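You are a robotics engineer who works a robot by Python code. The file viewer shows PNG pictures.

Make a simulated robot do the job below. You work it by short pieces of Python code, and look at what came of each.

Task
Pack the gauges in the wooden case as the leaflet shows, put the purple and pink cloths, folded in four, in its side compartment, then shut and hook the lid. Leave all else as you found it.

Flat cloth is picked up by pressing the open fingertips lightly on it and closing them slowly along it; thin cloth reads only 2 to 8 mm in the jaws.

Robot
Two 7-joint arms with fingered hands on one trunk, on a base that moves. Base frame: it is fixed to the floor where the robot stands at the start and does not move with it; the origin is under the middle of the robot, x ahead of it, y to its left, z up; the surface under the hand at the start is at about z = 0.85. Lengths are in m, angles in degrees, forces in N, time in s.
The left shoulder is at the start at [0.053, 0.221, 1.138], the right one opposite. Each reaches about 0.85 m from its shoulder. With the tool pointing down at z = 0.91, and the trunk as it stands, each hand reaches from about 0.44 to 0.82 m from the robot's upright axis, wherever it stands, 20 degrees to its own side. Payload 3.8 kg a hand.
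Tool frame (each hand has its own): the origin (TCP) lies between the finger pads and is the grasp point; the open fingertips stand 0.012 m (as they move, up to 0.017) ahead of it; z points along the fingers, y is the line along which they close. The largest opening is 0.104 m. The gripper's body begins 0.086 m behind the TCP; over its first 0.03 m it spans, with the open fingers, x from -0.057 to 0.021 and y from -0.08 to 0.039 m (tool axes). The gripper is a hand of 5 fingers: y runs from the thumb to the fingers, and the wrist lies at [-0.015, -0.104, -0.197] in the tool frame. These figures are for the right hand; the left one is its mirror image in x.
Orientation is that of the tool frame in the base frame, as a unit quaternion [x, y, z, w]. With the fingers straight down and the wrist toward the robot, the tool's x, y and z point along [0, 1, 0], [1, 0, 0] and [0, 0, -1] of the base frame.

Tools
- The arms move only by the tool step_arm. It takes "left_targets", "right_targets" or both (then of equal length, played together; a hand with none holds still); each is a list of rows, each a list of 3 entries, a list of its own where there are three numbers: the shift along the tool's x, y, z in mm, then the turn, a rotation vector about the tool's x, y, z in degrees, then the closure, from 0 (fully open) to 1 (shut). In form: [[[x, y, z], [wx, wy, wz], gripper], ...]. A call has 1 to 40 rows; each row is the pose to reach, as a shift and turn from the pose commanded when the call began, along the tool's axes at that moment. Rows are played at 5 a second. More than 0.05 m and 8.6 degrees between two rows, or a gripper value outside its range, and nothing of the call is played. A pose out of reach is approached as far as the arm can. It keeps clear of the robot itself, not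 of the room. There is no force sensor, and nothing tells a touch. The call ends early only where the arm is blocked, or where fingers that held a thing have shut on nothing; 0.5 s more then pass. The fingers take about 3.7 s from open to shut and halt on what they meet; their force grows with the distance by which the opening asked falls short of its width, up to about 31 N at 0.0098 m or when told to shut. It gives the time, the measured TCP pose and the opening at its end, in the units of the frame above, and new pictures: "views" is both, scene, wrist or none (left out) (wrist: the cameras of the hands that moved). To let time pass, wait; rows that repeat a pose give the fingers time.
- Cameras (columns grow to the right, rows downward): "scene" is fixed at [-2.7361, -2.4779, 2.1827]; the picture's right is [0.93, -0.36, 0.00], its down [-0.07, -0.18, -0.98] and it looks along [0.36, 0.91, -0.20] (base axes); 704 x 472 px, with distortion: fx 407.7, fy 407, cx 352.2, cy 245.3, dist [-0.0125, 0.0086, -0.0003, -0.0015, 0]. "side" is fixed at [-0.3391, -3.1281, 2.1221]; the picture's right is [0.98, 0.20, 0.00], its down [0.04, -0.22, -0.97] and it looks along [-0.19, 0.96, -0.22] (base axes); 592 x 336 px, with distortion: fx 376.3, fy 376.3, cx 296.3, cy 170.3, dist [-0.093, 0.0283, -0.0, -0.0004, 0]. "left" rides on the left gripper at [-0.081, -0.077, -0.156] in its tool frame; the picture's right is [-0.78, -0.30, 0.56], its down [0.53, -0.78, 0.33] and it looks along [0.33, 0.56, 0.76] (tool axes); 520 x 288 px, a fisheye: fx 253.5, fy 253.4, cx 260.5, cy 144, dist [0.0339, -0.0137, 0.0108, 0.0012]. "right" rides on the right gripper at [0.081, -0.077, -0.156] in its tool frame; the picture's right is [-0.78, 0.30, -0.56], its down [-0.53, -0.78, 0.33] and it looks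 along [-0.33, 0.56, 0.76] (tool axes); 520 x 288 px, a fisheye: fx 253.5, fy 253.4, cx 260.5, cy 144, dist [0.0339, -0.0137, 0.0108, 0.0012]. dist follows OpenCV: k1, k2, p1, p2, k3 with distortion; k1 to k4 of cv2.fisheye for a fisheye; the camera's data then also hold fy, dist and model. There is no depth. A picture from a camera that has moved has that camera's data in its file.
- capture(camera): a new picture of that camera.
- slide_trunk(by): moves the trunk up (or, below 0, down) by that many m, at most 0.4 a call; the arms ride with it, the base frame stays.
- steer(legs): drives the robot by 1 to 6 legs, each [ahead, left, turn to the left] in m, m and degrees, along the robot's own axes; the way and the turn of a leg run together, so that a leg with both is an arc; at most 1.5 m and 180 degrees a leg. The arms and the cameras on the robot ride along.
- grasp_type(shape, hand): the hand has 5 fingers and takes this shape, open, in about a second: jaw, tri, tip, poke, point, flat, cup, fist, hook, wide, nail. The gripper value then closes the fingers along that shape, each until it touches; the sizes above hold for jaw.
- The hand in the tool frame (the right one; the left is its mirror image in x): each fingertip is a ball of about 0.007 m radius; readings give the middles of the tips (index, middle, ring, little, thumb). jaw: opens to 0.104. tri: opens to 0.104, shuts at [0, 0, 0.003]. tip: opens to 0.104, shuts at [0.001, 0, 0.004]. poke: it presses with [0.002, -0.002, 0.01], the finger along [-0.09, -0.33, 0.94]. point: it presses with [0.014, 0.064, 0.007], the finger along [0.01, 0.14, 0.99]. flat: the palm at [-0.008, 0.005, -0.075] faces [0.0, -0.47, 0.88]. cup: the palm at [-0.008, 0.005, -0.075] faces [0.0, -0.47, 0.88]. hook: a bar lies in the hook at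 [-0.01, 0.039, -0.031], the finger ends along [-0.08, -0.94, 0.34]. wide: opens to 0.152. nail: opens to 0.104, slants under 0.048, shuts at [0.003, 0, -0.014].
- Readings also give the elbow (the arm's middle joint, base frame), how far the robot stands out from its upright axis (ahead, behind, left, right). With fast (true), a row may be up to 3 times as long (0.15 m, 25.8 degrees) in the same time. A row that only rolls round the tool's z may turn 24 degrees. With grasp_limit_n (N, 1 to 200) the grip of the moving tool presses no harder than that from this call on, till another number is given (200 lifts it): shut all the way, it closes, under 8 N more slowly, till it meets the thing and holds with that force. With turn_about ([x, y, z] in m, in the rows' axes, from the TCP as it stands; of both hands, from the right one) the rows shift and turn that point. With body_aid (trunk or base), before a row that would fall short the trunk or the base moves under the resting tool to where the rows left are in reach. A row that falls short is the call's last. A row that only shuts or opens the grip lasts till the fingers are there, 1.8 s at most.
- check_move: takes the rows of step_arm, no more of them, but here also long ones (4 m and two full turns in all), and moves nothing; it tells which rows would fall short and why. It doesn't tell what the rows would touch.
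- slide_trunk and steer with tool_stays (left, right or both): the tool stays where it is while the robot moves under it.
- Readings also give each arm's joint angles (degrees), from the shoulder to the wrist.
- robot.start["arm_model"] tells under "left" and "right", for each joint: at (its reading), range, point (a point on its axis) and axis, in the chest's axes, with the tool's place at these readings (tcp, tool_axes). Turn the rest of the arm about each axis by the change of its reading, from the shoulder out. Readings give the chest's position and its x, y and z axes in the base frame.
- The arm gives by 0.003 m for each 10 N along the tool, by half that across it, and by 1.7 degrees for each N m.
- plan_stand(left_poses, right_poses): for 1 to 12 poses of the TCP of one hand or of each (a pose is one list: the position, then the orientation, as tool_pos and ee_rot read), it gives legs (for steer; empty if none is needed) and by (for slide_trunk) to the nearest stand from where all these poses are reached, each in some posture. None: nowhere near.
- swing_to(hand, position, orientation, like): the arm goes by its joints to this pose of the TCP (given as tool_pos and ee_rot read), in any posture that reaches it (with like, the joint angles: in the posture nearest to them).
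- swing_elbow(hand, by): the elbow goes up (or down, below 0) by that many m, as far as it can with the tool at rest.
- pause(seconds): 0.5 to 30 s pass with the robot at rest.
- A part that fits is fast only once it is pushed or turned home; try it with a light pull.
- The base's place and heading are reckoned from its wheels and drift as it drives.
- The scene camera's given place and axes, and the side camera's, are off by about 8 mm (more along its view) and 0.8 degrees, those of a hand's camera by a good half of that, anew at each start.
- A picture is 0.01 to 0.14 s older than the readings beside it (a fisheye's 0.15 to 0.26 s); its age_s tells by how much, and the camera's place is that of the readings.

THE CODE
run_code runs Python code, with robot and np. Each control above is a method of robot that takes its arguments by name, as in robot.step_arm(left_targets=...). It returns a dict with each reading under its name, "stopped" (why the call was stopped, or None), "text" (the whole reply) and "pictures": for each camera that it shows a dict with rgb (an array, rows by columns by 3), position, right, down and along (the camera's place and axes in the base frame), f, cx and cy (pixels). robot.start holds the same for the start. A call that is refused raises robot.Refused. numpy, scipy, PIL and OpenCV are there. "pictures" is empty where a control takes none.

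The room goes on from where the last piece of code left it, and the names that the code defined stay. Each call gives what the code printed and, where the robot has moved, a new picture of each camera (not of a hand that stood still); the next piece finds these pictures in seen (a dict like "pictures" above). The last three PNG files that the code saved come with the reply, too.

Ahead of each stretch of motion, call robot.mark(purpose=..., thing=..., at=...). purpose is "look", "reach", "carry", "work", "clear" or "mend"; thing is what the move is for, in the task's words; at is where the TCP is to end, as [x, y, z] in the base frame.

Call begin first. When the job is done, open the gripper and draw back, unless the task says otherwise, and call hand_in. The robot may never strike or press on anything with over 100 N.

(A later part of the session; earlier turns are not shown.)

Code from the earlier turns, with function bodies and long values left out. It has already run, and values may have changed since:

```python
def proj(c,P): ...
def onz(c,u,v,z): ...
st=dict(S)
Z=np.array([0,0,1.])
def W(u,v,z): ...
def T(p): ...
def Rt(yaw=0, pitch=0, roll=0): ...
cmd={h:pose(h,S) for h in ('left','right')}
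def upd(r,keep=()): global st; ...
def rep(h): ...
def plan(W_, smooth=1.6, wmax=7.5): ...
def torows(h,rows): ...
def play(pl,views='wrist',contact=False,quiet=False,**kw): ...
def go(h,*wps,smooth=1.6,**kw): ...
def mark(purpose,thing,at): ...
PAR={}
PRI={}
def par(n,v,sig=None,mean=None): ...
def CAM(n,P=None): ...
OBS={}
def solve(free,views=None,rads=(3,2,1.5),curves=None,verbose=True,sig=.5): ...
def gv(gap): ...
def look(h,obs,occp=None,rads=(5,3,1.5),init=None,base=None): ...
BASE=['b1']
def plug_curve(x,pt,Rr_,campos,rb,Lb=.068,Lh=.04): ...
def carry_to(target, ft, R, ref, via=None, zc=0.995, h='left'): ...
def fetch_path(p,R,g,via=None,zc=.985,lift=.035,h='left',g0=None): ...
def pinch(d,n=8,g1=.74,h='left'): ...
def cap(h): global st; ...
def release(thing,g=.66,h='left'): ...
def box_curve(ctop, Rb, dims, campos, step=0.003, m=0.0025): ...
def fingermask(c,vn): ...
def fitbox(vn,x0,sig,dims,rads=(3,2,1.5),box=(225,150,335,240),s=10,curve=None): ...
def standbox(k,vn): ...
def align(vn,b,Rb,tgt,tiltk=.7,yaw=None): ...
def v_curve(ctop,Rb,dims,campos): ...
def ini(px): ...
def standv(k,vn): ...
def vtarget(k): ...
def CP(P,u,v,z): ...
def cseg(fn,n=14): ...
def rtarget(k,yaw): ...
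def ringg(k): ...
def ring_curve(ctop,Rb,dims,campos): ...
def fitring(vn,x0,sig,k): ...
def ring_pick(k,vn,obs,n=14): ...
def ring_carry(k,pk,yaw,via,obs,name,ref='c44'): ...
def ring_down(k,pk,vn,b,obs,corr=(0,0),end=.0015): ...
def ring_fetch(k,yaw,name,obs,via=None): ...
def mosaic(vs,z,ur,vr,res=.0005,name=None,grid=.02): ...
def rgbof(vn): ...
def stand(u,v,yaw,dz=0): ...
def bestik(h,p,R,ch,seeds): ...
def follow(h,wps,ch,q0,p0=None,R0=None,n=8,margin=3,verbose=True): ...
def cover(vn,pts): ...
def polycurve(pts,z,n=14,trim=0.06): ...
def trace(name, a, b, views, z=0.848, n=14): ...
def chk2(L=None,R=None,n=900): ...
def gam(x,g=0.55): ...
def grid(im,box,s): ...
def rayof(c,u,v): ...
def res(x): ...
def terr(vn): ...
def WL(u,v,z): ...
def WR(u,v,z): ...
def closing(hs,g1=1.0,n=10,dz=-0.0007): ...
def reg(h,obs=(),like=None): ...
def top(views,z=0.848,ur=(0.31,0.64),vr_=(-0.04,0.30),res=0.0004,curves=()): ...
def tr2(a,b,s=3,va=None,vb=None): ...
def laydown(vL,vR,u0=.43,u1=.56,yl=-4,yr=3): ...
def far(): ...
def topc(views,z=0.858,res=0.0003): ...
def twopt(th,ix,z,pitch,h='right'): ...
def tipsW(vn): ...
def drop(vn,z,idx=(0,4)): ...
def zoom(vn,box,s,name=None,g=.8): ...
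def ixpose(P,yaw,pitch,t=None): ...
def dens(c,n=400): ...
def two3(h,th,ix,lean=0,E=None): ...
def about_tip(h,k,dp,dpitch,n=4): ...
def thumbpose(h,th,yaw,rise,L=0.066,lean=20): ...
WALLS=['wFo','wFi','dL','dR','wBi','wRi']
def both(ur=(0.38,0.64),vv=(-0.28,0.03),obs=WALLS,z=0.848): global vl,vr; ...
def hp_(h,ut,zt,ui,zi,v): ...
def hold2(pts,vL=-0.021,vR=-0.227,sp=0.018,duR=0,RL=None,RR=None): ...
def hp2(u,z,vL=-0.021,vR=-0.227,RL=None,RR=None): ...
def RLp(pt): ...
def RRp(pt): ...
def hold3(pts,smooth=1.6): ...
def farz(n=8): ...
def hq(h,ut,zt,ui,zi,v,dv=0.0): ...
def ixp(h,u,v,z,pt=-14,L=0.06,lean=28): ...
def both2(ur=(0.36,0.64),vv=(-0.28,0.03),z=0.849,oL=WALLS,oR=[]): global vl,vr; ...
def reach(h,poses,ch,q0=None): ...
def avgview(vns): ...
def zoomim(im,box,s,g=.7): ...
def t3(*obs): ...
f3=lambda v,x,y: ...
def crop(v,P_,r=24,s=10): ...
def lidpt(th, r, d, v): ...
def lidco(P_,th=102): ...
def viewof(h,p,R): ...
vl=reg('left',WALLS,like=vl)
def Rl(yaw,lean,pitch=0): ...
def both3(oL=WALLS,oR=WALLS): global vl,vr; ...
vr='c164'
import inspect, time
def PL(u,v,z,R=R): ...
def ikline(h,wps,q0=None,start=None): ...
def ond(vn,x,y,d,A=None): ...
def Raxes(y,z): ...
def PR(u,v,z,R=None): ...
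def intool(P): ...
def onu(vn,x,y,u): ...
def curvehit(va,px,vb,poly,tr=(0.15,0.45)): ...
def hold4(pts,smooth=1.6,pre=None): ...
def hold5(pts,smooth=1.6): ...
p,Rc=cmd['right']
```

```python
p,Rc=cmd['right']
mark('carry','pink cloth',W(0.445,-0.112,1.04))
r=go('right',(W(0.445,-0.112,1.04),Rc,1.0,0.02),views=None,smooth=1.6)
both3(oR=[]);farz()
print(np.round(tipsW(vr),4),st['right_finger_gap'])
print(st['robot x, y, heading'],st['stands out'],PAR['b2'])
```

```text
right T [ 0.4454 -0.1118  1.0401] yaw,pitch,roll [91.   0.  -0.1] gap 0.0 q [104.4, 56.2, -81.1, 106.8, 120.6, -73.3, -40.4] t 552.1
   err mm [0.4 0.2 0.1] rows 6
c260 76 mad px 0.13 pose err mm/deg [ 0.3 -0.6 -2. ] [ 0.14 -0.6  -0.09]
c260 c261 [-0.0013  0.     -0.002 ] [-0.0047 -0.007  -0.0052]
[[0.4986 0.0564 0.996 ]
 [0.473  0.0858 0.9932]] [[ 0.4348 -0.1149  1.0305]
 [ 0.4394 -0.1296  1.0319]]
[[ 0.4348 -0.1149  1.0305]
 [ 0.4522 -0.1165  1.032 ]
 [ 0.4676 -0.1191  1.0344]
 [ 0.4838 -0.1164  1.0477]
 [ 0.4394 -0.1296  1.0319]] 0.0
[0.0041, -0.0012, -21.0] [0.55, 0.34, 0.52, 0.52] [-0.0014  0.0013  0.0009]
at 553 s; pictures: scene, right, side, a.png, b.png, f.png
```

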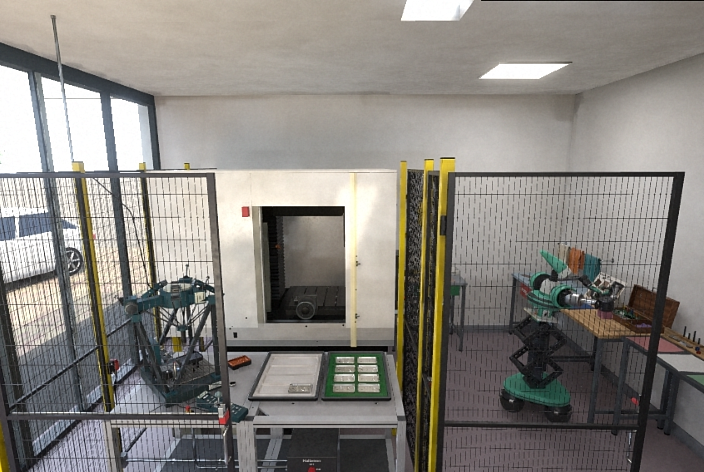

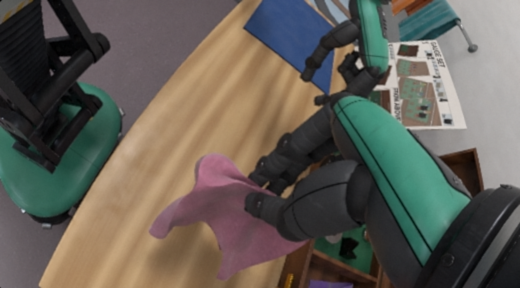

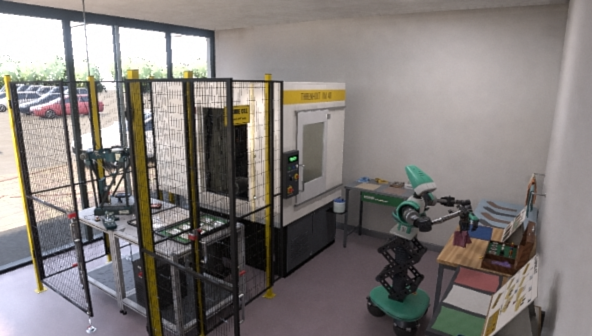

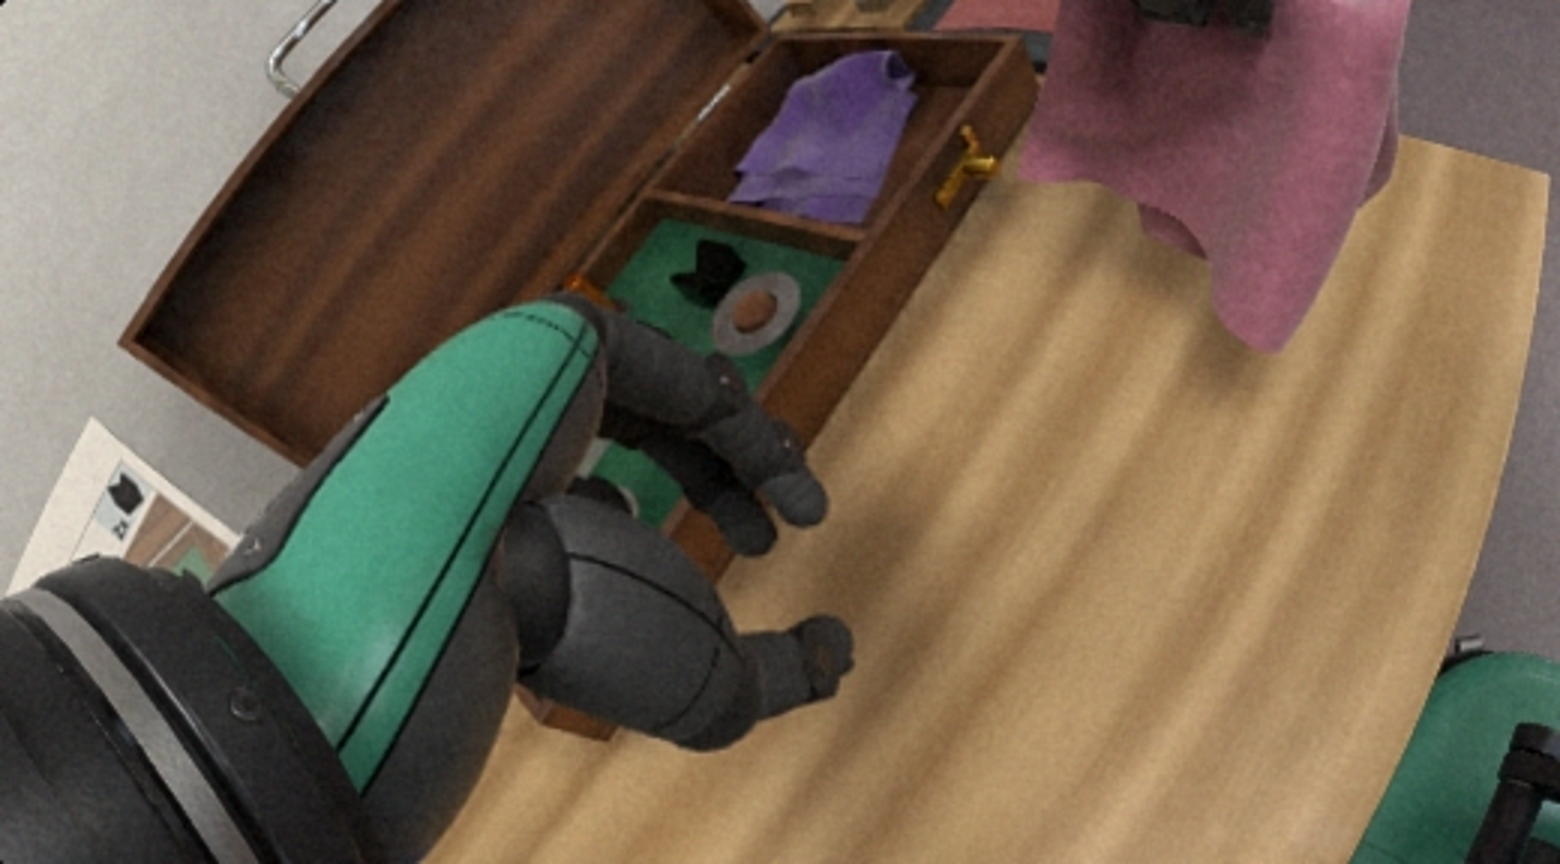

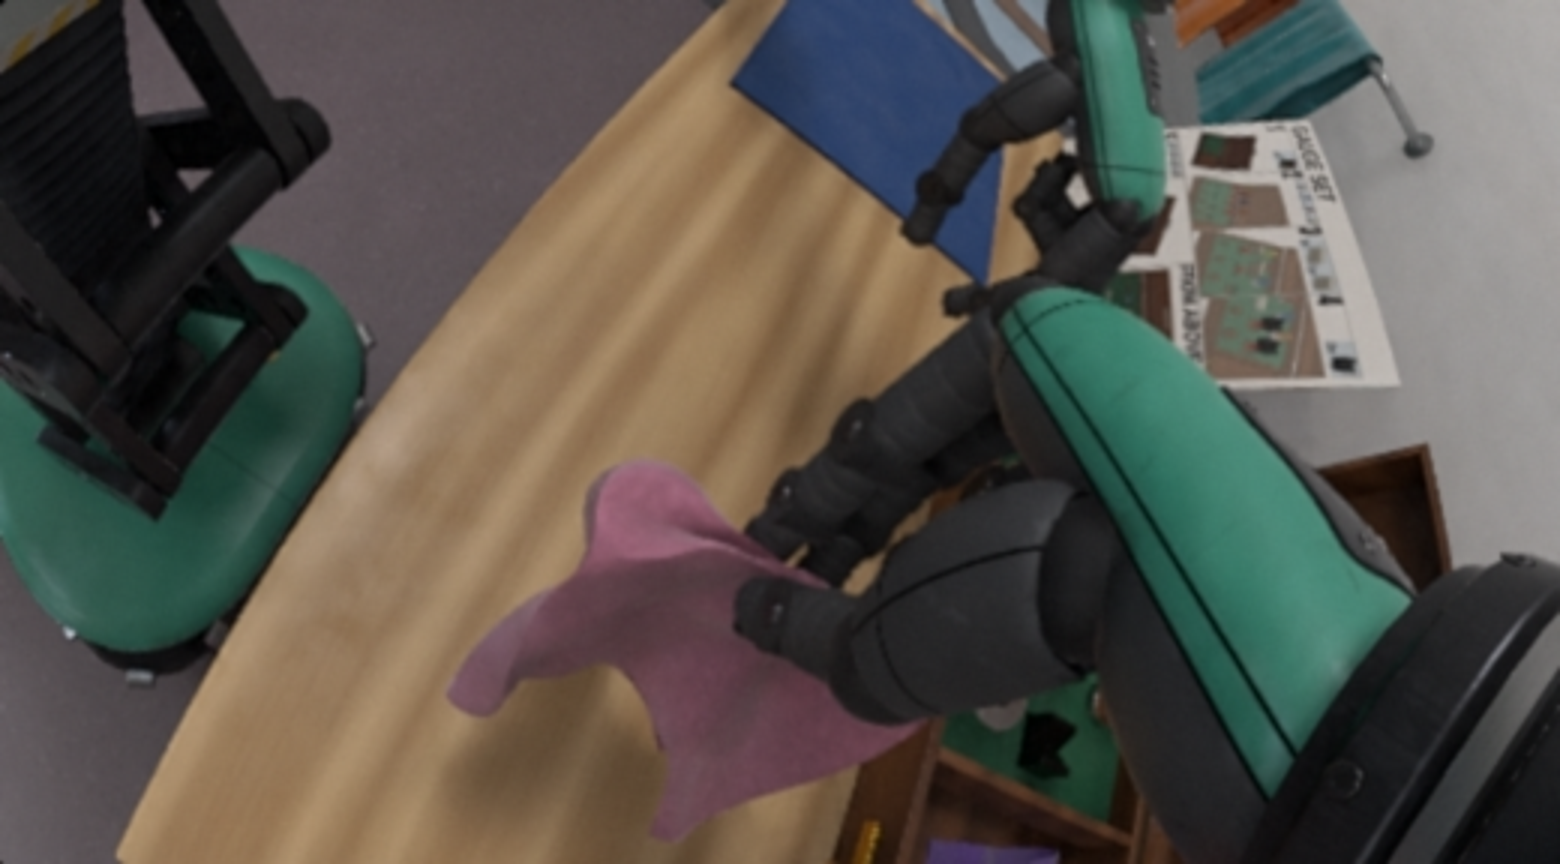

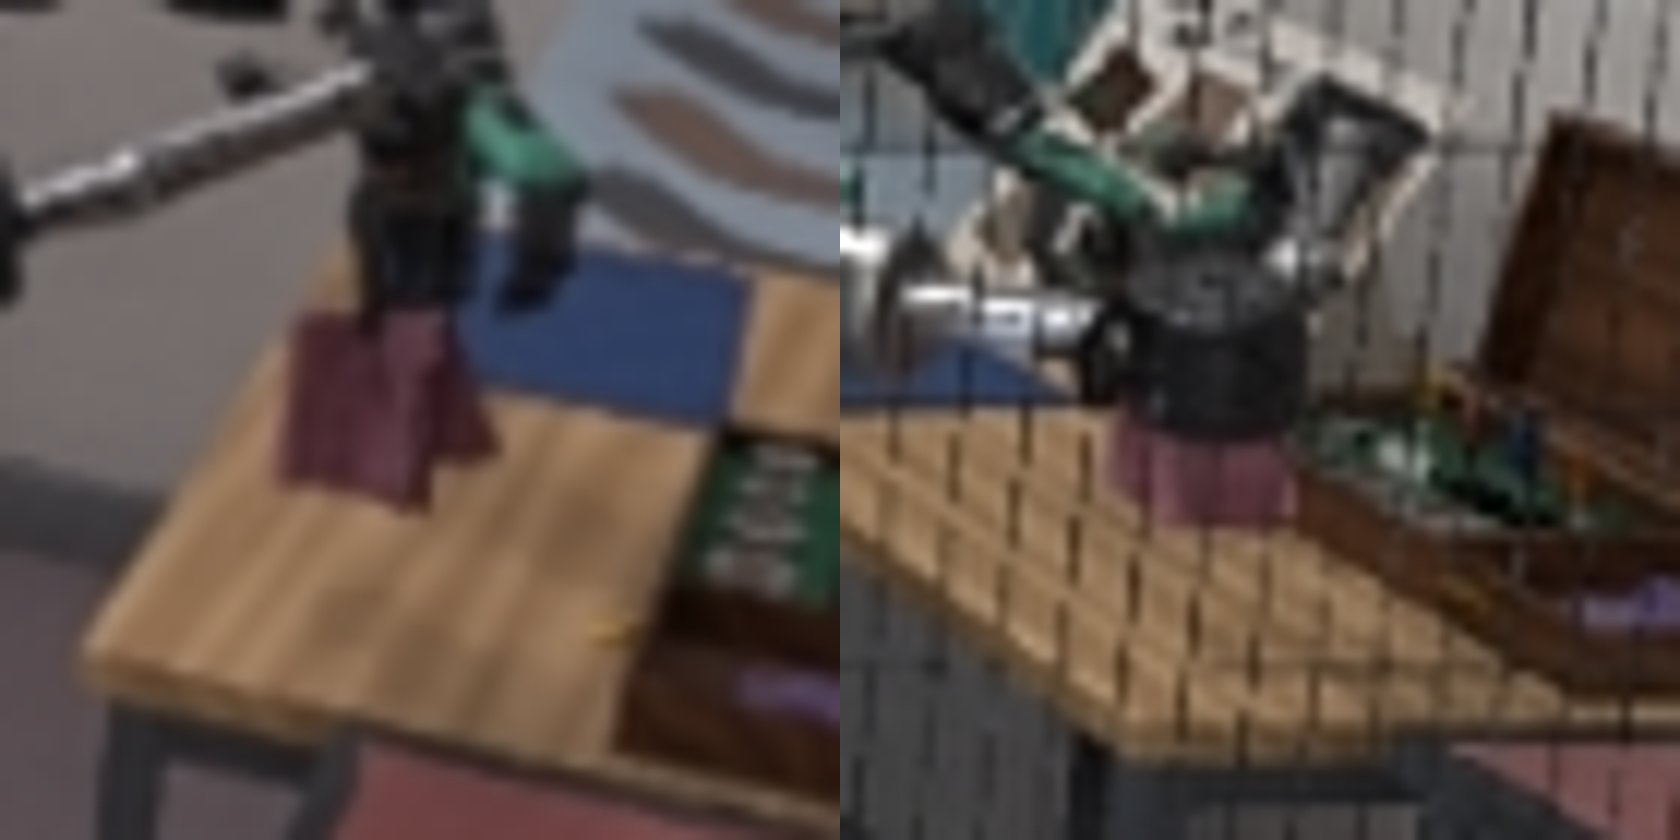

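```python
mark('carry','pink cloth',W(0.536,-0.038,1.04))
r=robot.steer(legs=[[0.08,0.012,8]]);upd(r)
print(r['stopped'],st['robot x, y, heading'],T(np.r_[st['robot x, y, heading'][:2],0]))
rep('left');rep('right')
par('b3',PAR['b2'].copy(),[.01,.01,.02]);BASE[0]='b3'
e=PAR['v'+vl].copy();vl=look('left',[]);PAR['v'+vl]=e.copy();PRI['v'+vl]=(e.copy(),np.array([.0007]*3+[.002]*3));OBS[vl]=list(WALLS)
solve(['b3','v'+vl],[vl],rads=(8,5,3,1.5));print(PAR['b3'])
both3(oR=[])
```

```text
None [0.08, -0.0124, -12.6] [0.0791 0.0171 0.    ]
left T [0.5545 0.16   0.9991] yaw,pitch,roll [-26.7   4.9  -7.9] gap 0.0227 q [80.1, 54.4, -62.2, 119.4, 73.6, -65.6, 30.6] t 554.4
right T [ 0.5352 -0.0314  1.0394] yaw,pitch,roll [98.9  0.3 -0.3] gap 0.0 q [104.2, 56.6, -81.0, 107.2, 120.6, -72.9, -40.5] t 554.4
c262 67 mad px 0.16 pose err mm/deg [ 0.3 -0.6 -2.1] [ 0.15 -0.59 -0.09]
[-0.0012  0.0007 -0.0038]
c263 67 mad px 0.19 pose err mm/deg [ 0.2 -0.4 -2.1] [ 0.13 -0.6  -0.06]
c263 c264 [-0.0013  0.     -0.0021] [-0.0054 -0.007  -0.0052]
[[0.5651 0.1431 0.9953]
 [0.5358 0.1688 0.9924]] [[ 0.5234 -0.0353  1.0298]
 [ 0.53   -0.0493  1.0311]]
at 556 s; pictures: scene, right, left, side, a.png, b.png
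```

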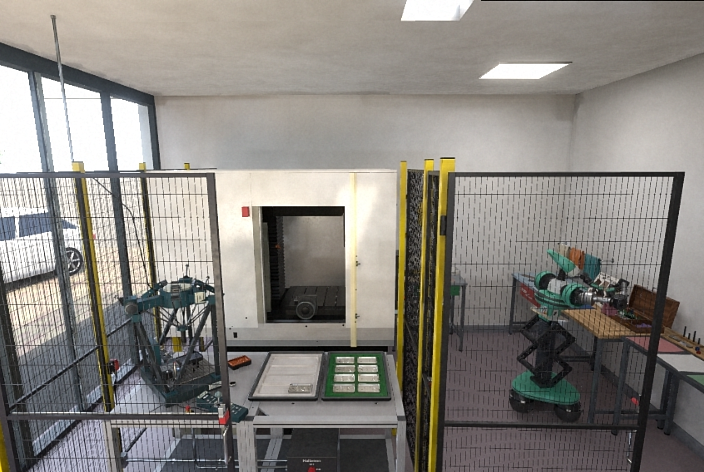

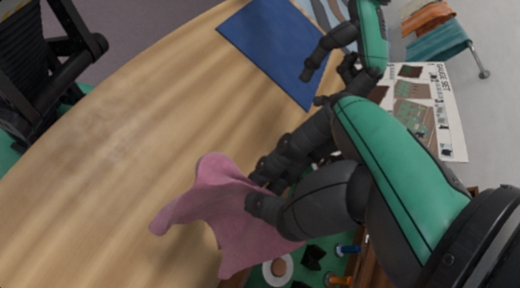

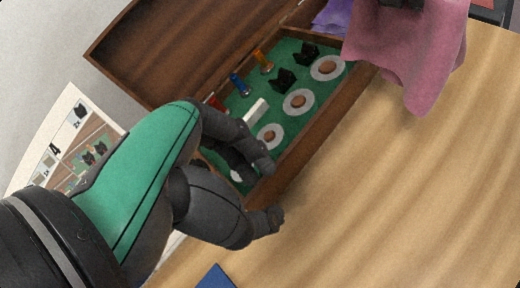

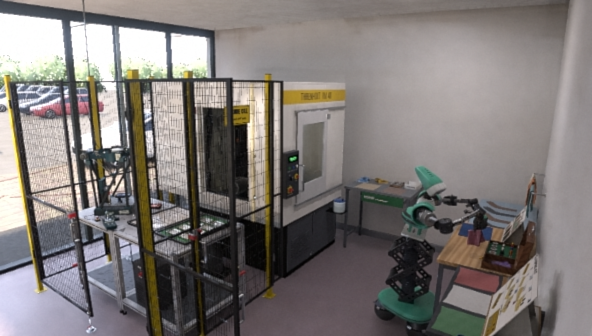

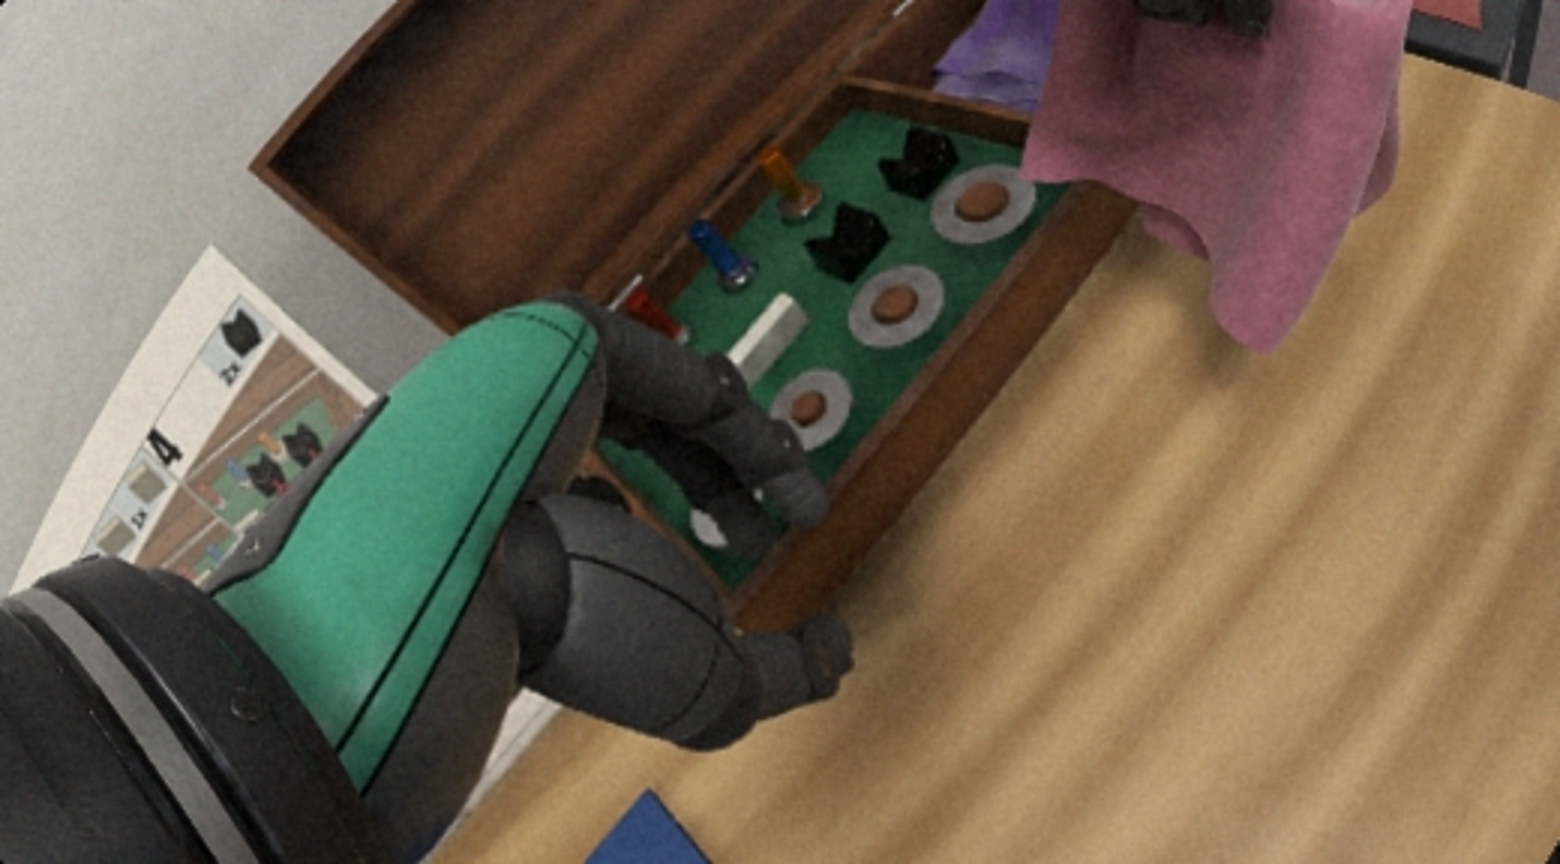

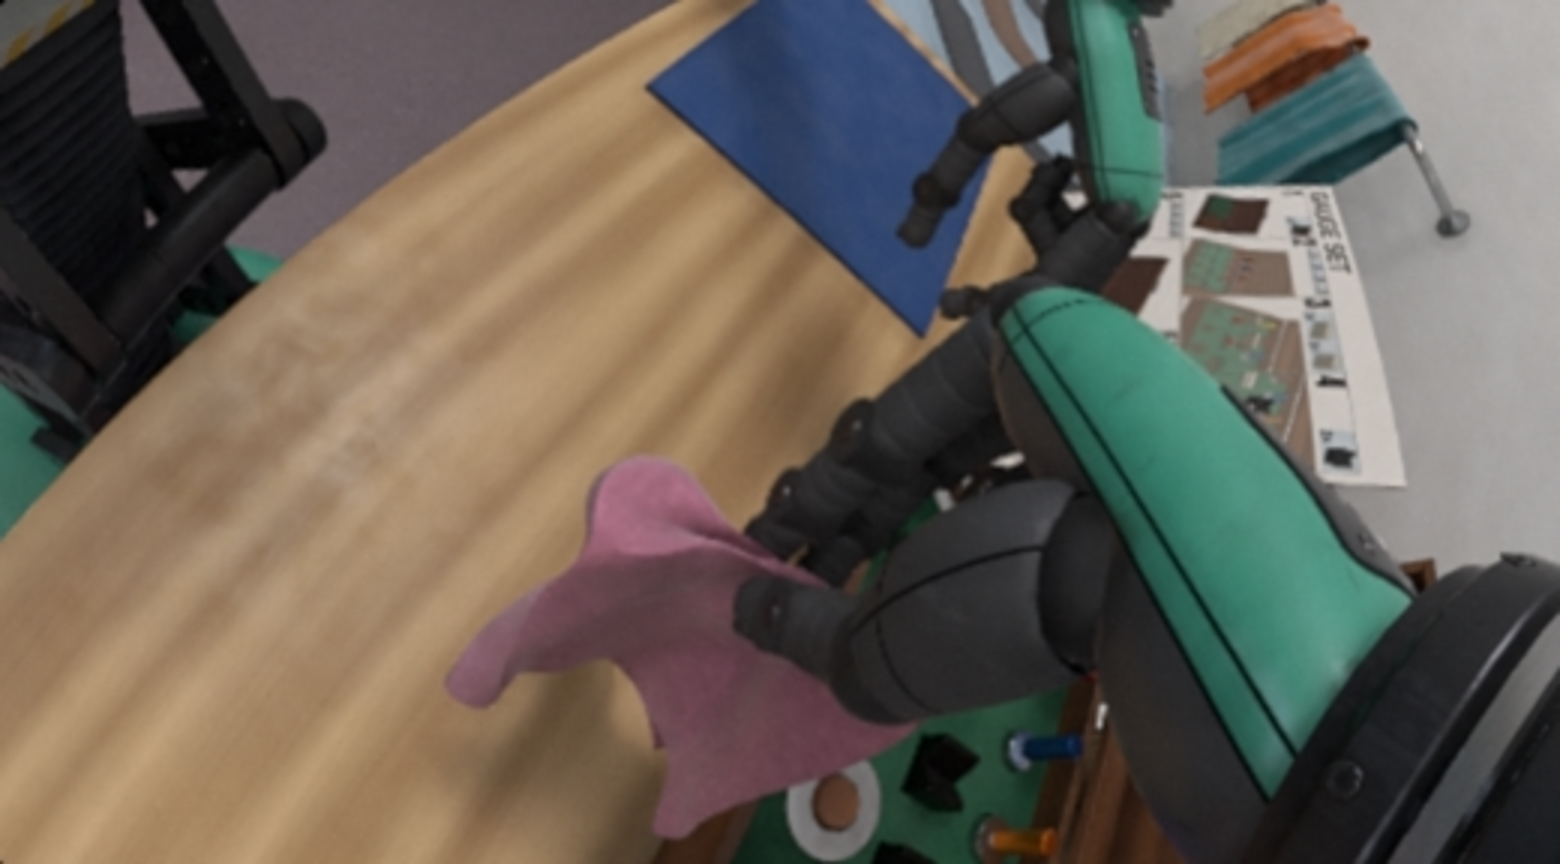

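```python
P0=np.array([0.442,-0.122,1.032])
for nm,v,px,d in (('Ltube','c260',(1270,350),0.112),('Lfar','c260',(1020,178),0.125),('Rtube','c261',(470,700),0.112),('Rfar','c261',(670,835),0.125)):
    print(nm,np.round(ond(v,px[0]/3-.5,px[1]/3-.5,d,P0)-P0,3))
R90=Rt(91,0,0)
Rw=[(W(0.66,-0.30,1.04),R90,1.0,0.035),(W(0.712,-0.335,1.015),R90,1.0,0.03),(W(0.715,-0.335,0.97),R90,1.0,0.02),(W(0.715,-0.265,0.945),R90,1.0,0.015),(W(0.715,-0.195,0.918),R90,1.0,0.015),(W(0.715,-0.132,0.893),R90,1.0,0.012)]
print(ikline('right',[w[:2] for w in Rw[:3]]),ikline('right',[w[:2] for w in Rw]))
chk2(R=[w[:2] for w in Rw])
for p,Rr in (((0.52,0.17,1.06),Rt(-15,15,-15)),((0.53,0.16,1.08),Rt(-15,10,-10)),((0.54,0.14,1.08),Rt(-20,10,-15))):
    c=viewof('left',W(*p),Rr);print(p,T(c['position']).round(2),[np.round(proj(c,W(u,v,0.88))).tolist() for u,v in ((0.63,-0.1),(0.84,-0.1),(0.84,-0.27),(0.63,-0.27),(0.715,-0.36))])
```

```text
Ltube [-0.026  0.06  -0.091]
Lfar [ 0.09   0.016 -0.085]
Rtube [-0.04  -0.05  -0.092]
Rfar [ 0.045 -0.063 -0.098]
(np.float64(0.0), [100, 44, -83, 24, 120, -101, -98]) (np.float64(0.0), [90, 43, -84, 58, 120, -75, -74])
every row is in reach
--
(0.52, 0.17, 1.06) [0.39 0.16 1.2 ] [[399.0, 110.0], [328.0, 75.0], [375.0, 43.0], [446.0, 67.0], [434.0, 40.0]]
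(0.53, 0.16, 1.08) [0.41 0.14 1.23] [[404.0, 102.0], [330.0, 63.0], [378.0, 26.0], [452.0, 53.0], [439.0, 22.0]]
(0.54, 0.14, 1.08) [0.42 0.14 1.23] [[380.0, 119.0], [306.0, 80.0], [352.0, 44.0], [426.0, 70.0], [412.0, 39.0]]
at 556 s; pictures: scene, side
```

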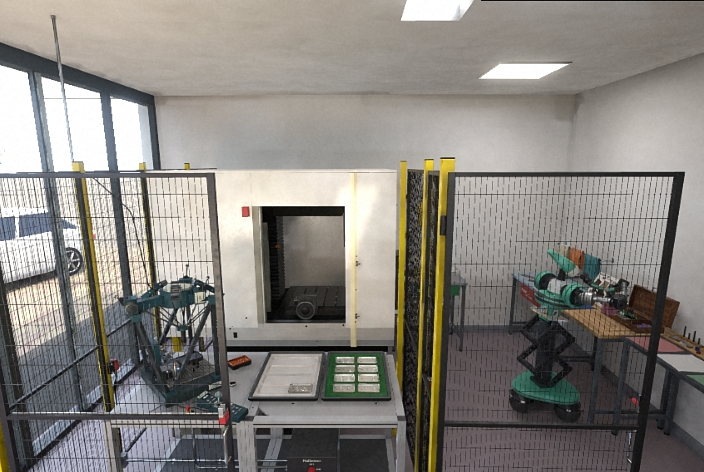

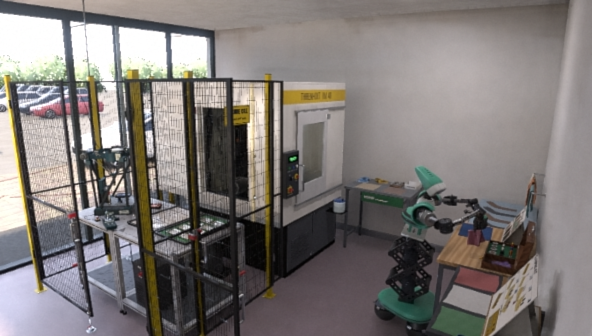

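```python
Rw=[(W(0.655,-0.30,1.04),R90,1.0,0.035),(W(0.695,-0.347,1.015),R90,1.0,0.03),(W(0.703,-0.347,0.963),R90,1.0,0.02)]
pL,RL_=cmd['left']
Lw=[(W(0.53,0.16,1.06),Rt(-18,11,-13),None,0.03),(W(0.53,0.16,1.07),Rt(-17,12,-14),None,0.03),(None,None,None,0.03)]
pl=plan({'left':Lw,'right':Rw},smooth=2.5)
t=robot.check_move(**{h+'_targets':torows(h,pl[h][:40]) for h in pl})['text'];print(len(pl['left']),t[:100])
if t.startswith('every'):
    mark('carry','pink cloth',W(0.71,-0.132,0.893))
    r=play(pl,views=None)
    time.sleep(.8)
    both3(oR=WALLS)
    zoom(vl,(300,0,480,140),7,'a.png')
```

```text
16 every row is in reach
left fingertips at the last pose, as now bent (base frame): [[0.559, -0.06, 1.
left T [0.5288 0.1599 1.0701] yaw,pitch,roll [-17.3  12.  -13.7] gap 0.0227 q [82.0, 60.5, -54.7, 128.5, 73.9, -65.7, 45.5] t 560.1
   err mm [-1.2 -0.1  0.1] rows 16
right T [ 0.7017 -0.347   0.9639] yaw,pitch,roll [91.2 -0.1  0.1] gap 0.0 q [97.0, 49.2, -78.9, 31.7, 117.7, -100.3, -96.3] t 560.1
   err mm [-1.3  0.   0.9] rows 16
c265 99 mad px 0.14 pose err mm/deg [ 0.2 -0.6 -2. ] [ 0.08 -0.56  0.14]
c266 65 mad px 0.25 pose err mm/deg [-3.1 -7.1 -6.9] [ 0.28 -0.2  -0.76]
c265 c266 [-0.0012 -0.0001 -0.002 ] [-0.0065 -0.0072 -0.0069]
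[[0.5419 0.1448 1.0697]
 [0.5096 0.165  1.0612]] [[ 0.6893 -0.3503  0.9526]
 [ 0.694  -0.365   0.954 ]]
at 560 s; pictures: scene, right, left, side, b.png, a.png
```

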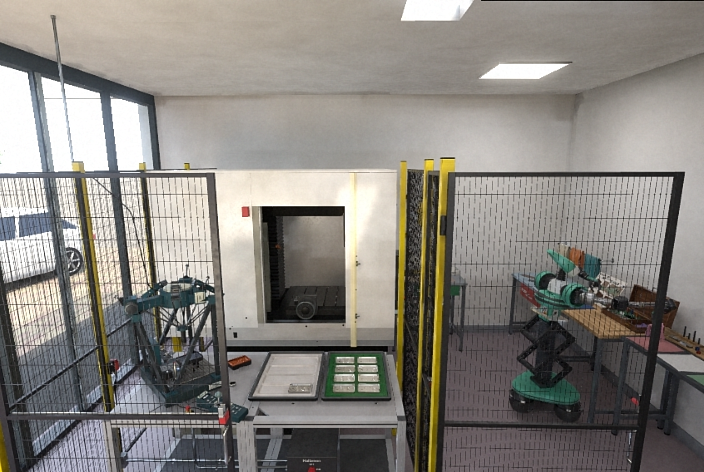

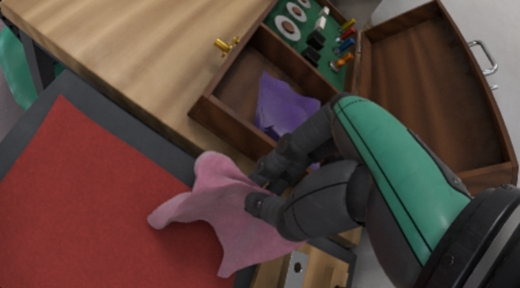

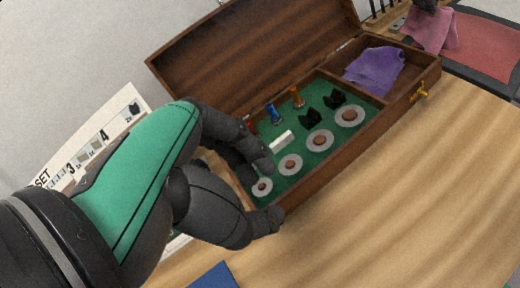

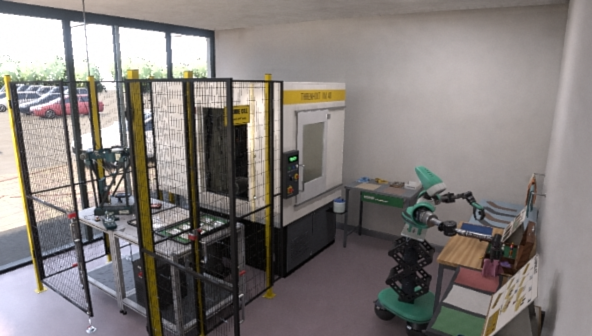

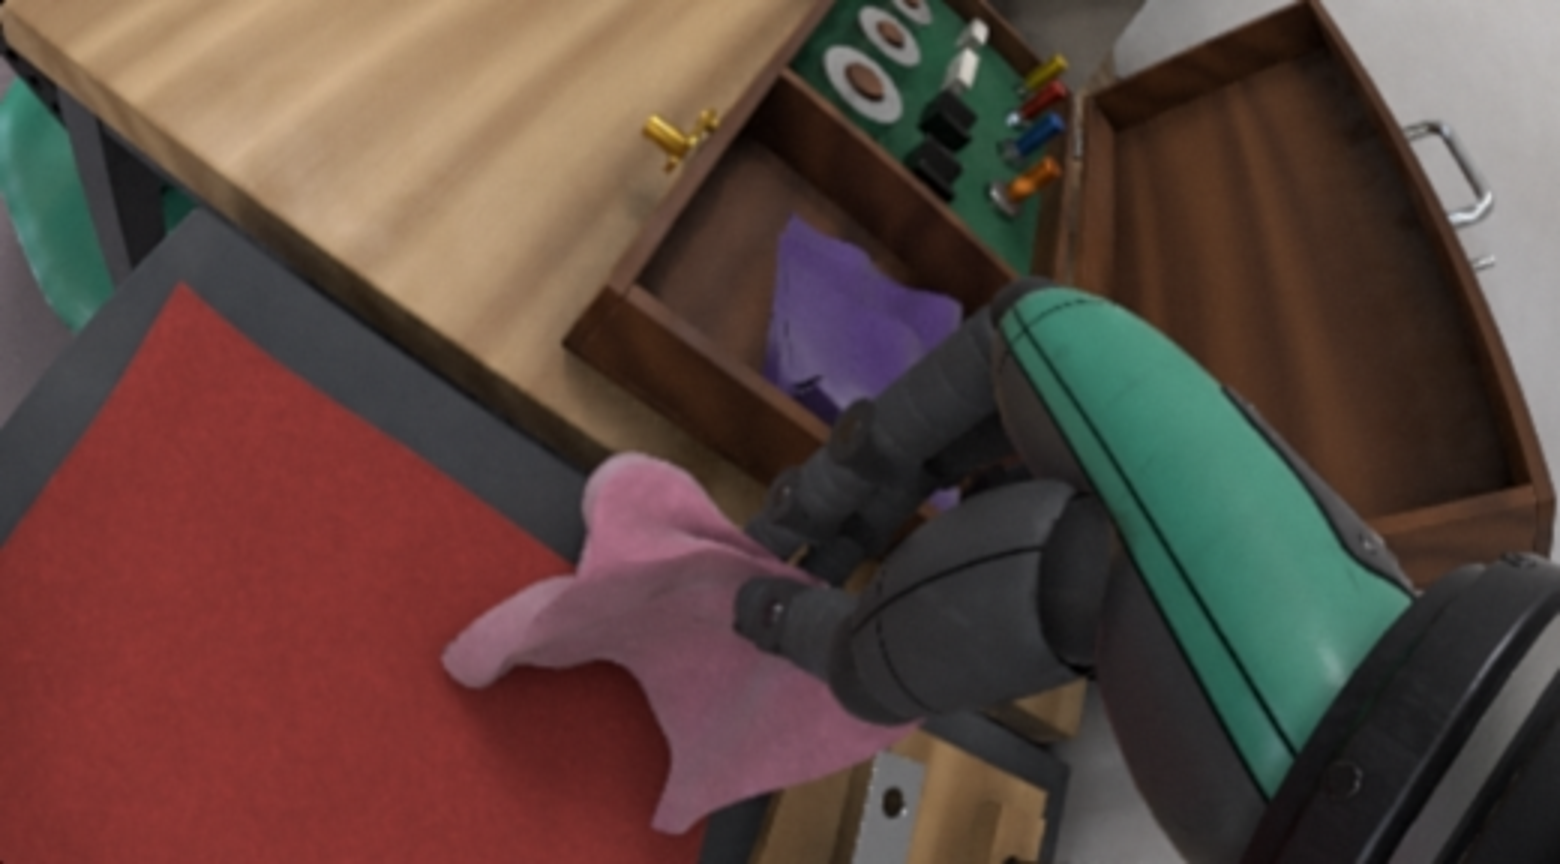

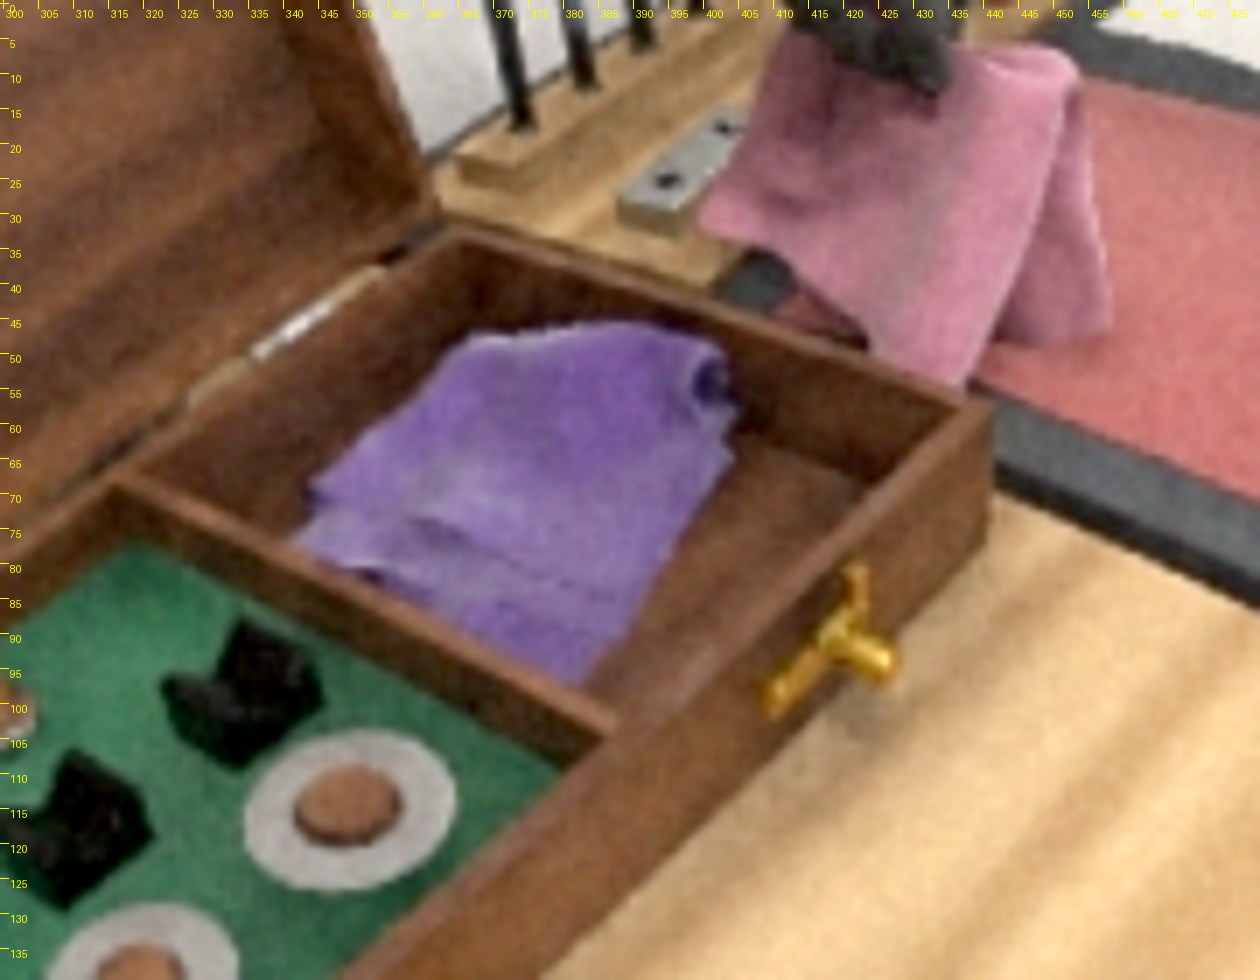

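```python
mark('carry','pink cloth',W(0.712,-0.130,0.893))
r=go('right',(W(0.708,-0.275,0.948),R90,1.0,0.016),(W(0.712,-0.20,0.924),R90,1.0,0.015),(W(0.712,-0.131,0.897),R90,1.0,0.012),views=None)
time.sleep(.8)
both3(oR=WALLS)
zoom(vl,(300,0,480,140),7,'a.png')
```

```text
right T [ 0.713  -0.1302  0.8974] yaw,pitch,roll [90.9  0.2 -0.3] gap 0.0 q [89.3, 43.1, -81.7, 59.0, 118.4, -74.9, -72.8] t 564.4
   err mm [1.  0.8 0.4] rows 18
c267 97 mad px 0.13 pose err mm/deg [ 0.6 -0.9 -2. ] [ 0.09 -0.52  0.17]
c268 44 mad px 0.1 pose err mm/deg [-0.5 -5.8 -6.7] [ 0.27 -0.15 -0.8 ]
c267 c268 [-0.0009 -0.0004 -0.002 ] [-0.0031 -0.006  -0.0067]
[[0.5422 0.1445 1.0697]
 [0.5098 0.1647 1.0612]] [[ 0.704  -0.1323  0.8863]
 [ 0.7086 -0.147   0.8877]]
at 565 s; pictures: scene, right, side, b.png, a.png
```

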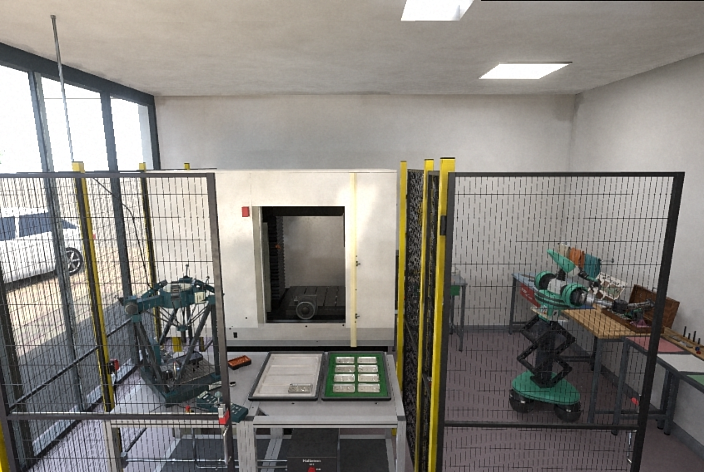

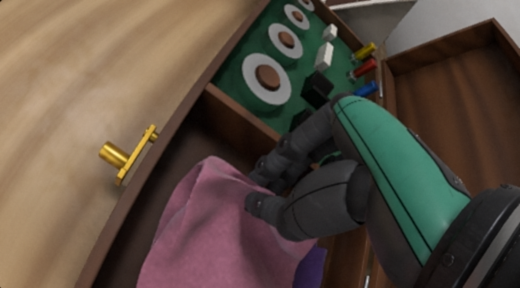

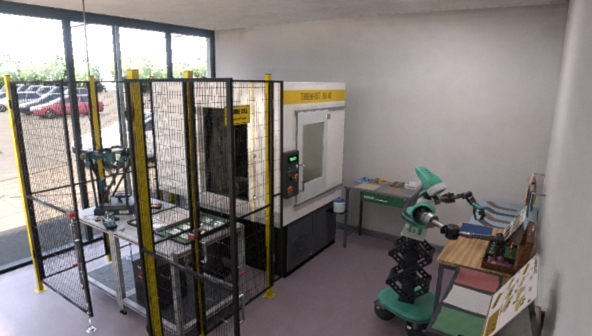

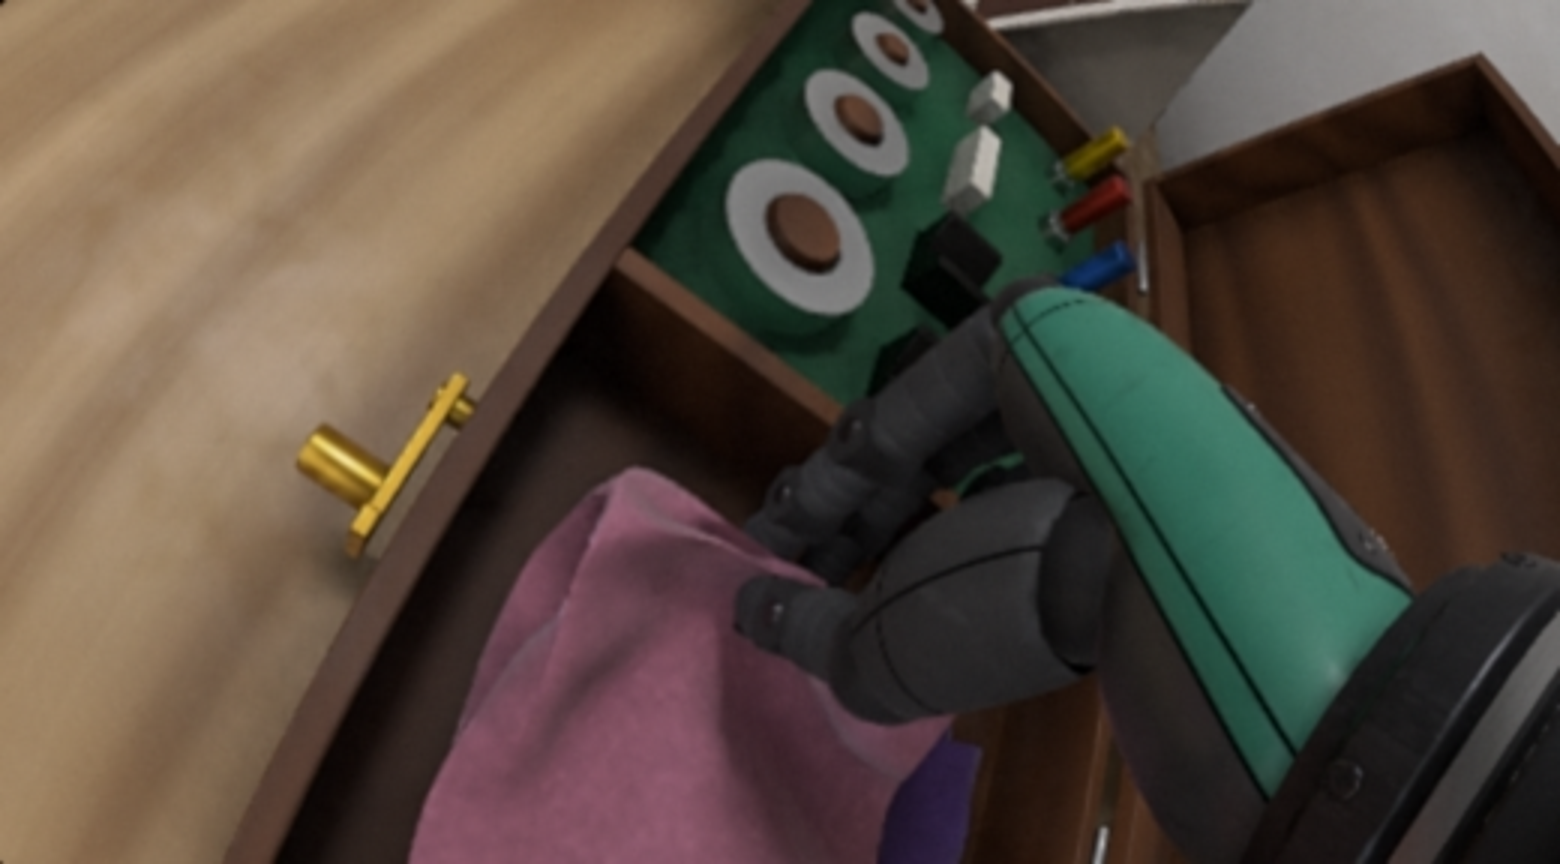

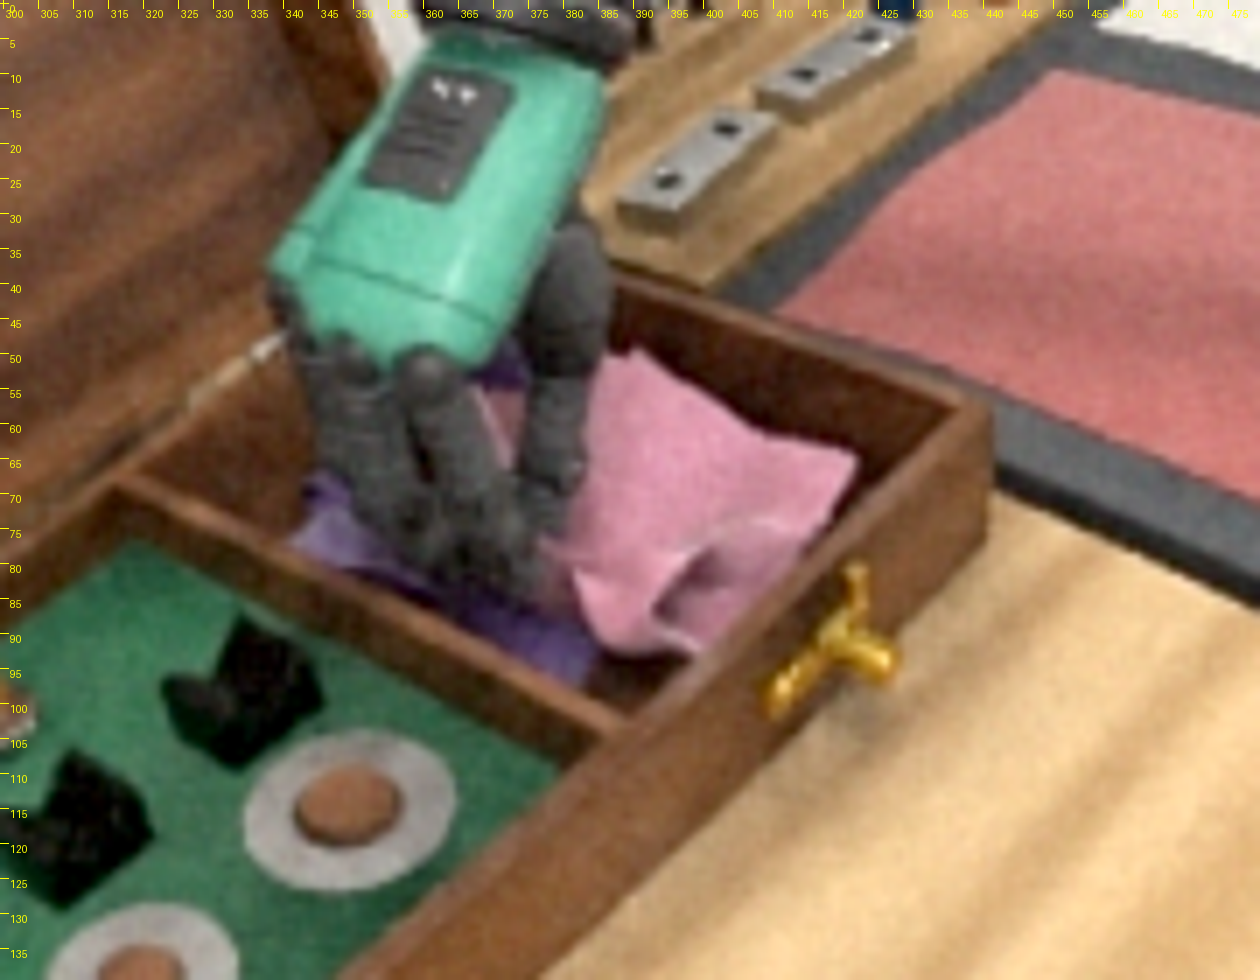

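```python
mark('carry','pink cloth',W(0.712,-0.131,0.887))
pl={'right':[(W(0.712,-0.131,0.892),R90,1.0),(W(0.712,-0.131,0.887),R90,1.0),(W(0.712,-0.133,0.887),R90,gv(0.018))]}
r=play(pl,views=None,contact=True)
print(st['right_finger_gap'],st['right_fingertips'])
both3(oR=WALLS)
zoom(vl,(300,0,480,140),7,'a.png')
```

```text
right T [ 0.7123 -0.134   0.8873] yaw,pitch,roll [90.8  0.2  0.2] gap 0.0142 q [88.2, 42.8, -81.5, 57.9, 118.5, -74.9, -73.8] t 565.6
   err mm [ 0.3 -1.   0.3] rows 3
0.0142 [[0.0053, 0.0139, 0.0037], [-0.0108, 0.0146, 0.003], [-0.0276, 0.0124, -0.0001], [-0.0431, 0.0153, -0.0123], [-0.0003, -0.0158, 0.0028]]
c269 97 mad px 0.13 pose err mm/deg [ 0.7 -1.3 -2. ] [ 0.12 -0.5   0.16]
c270 43 mad px 0.13 pose err mm/deg [-0.4 -5.5 -7.6] [ 0.24 -0.11 -0.84]
c269 c270 [-0.0008 -0.0008 -0.002 ] [-0.003  -0.0057 -0.0076]
[[0.5424 0.1441 1.0696]
 [0.51   0.1643 1.0611]] [[ 0.7041 -0.1258  0.8761]
 [ 0.7096 -0.1555  0.8768]]
at 566 s; pictures: scene, right, side, b.png, a.png
```

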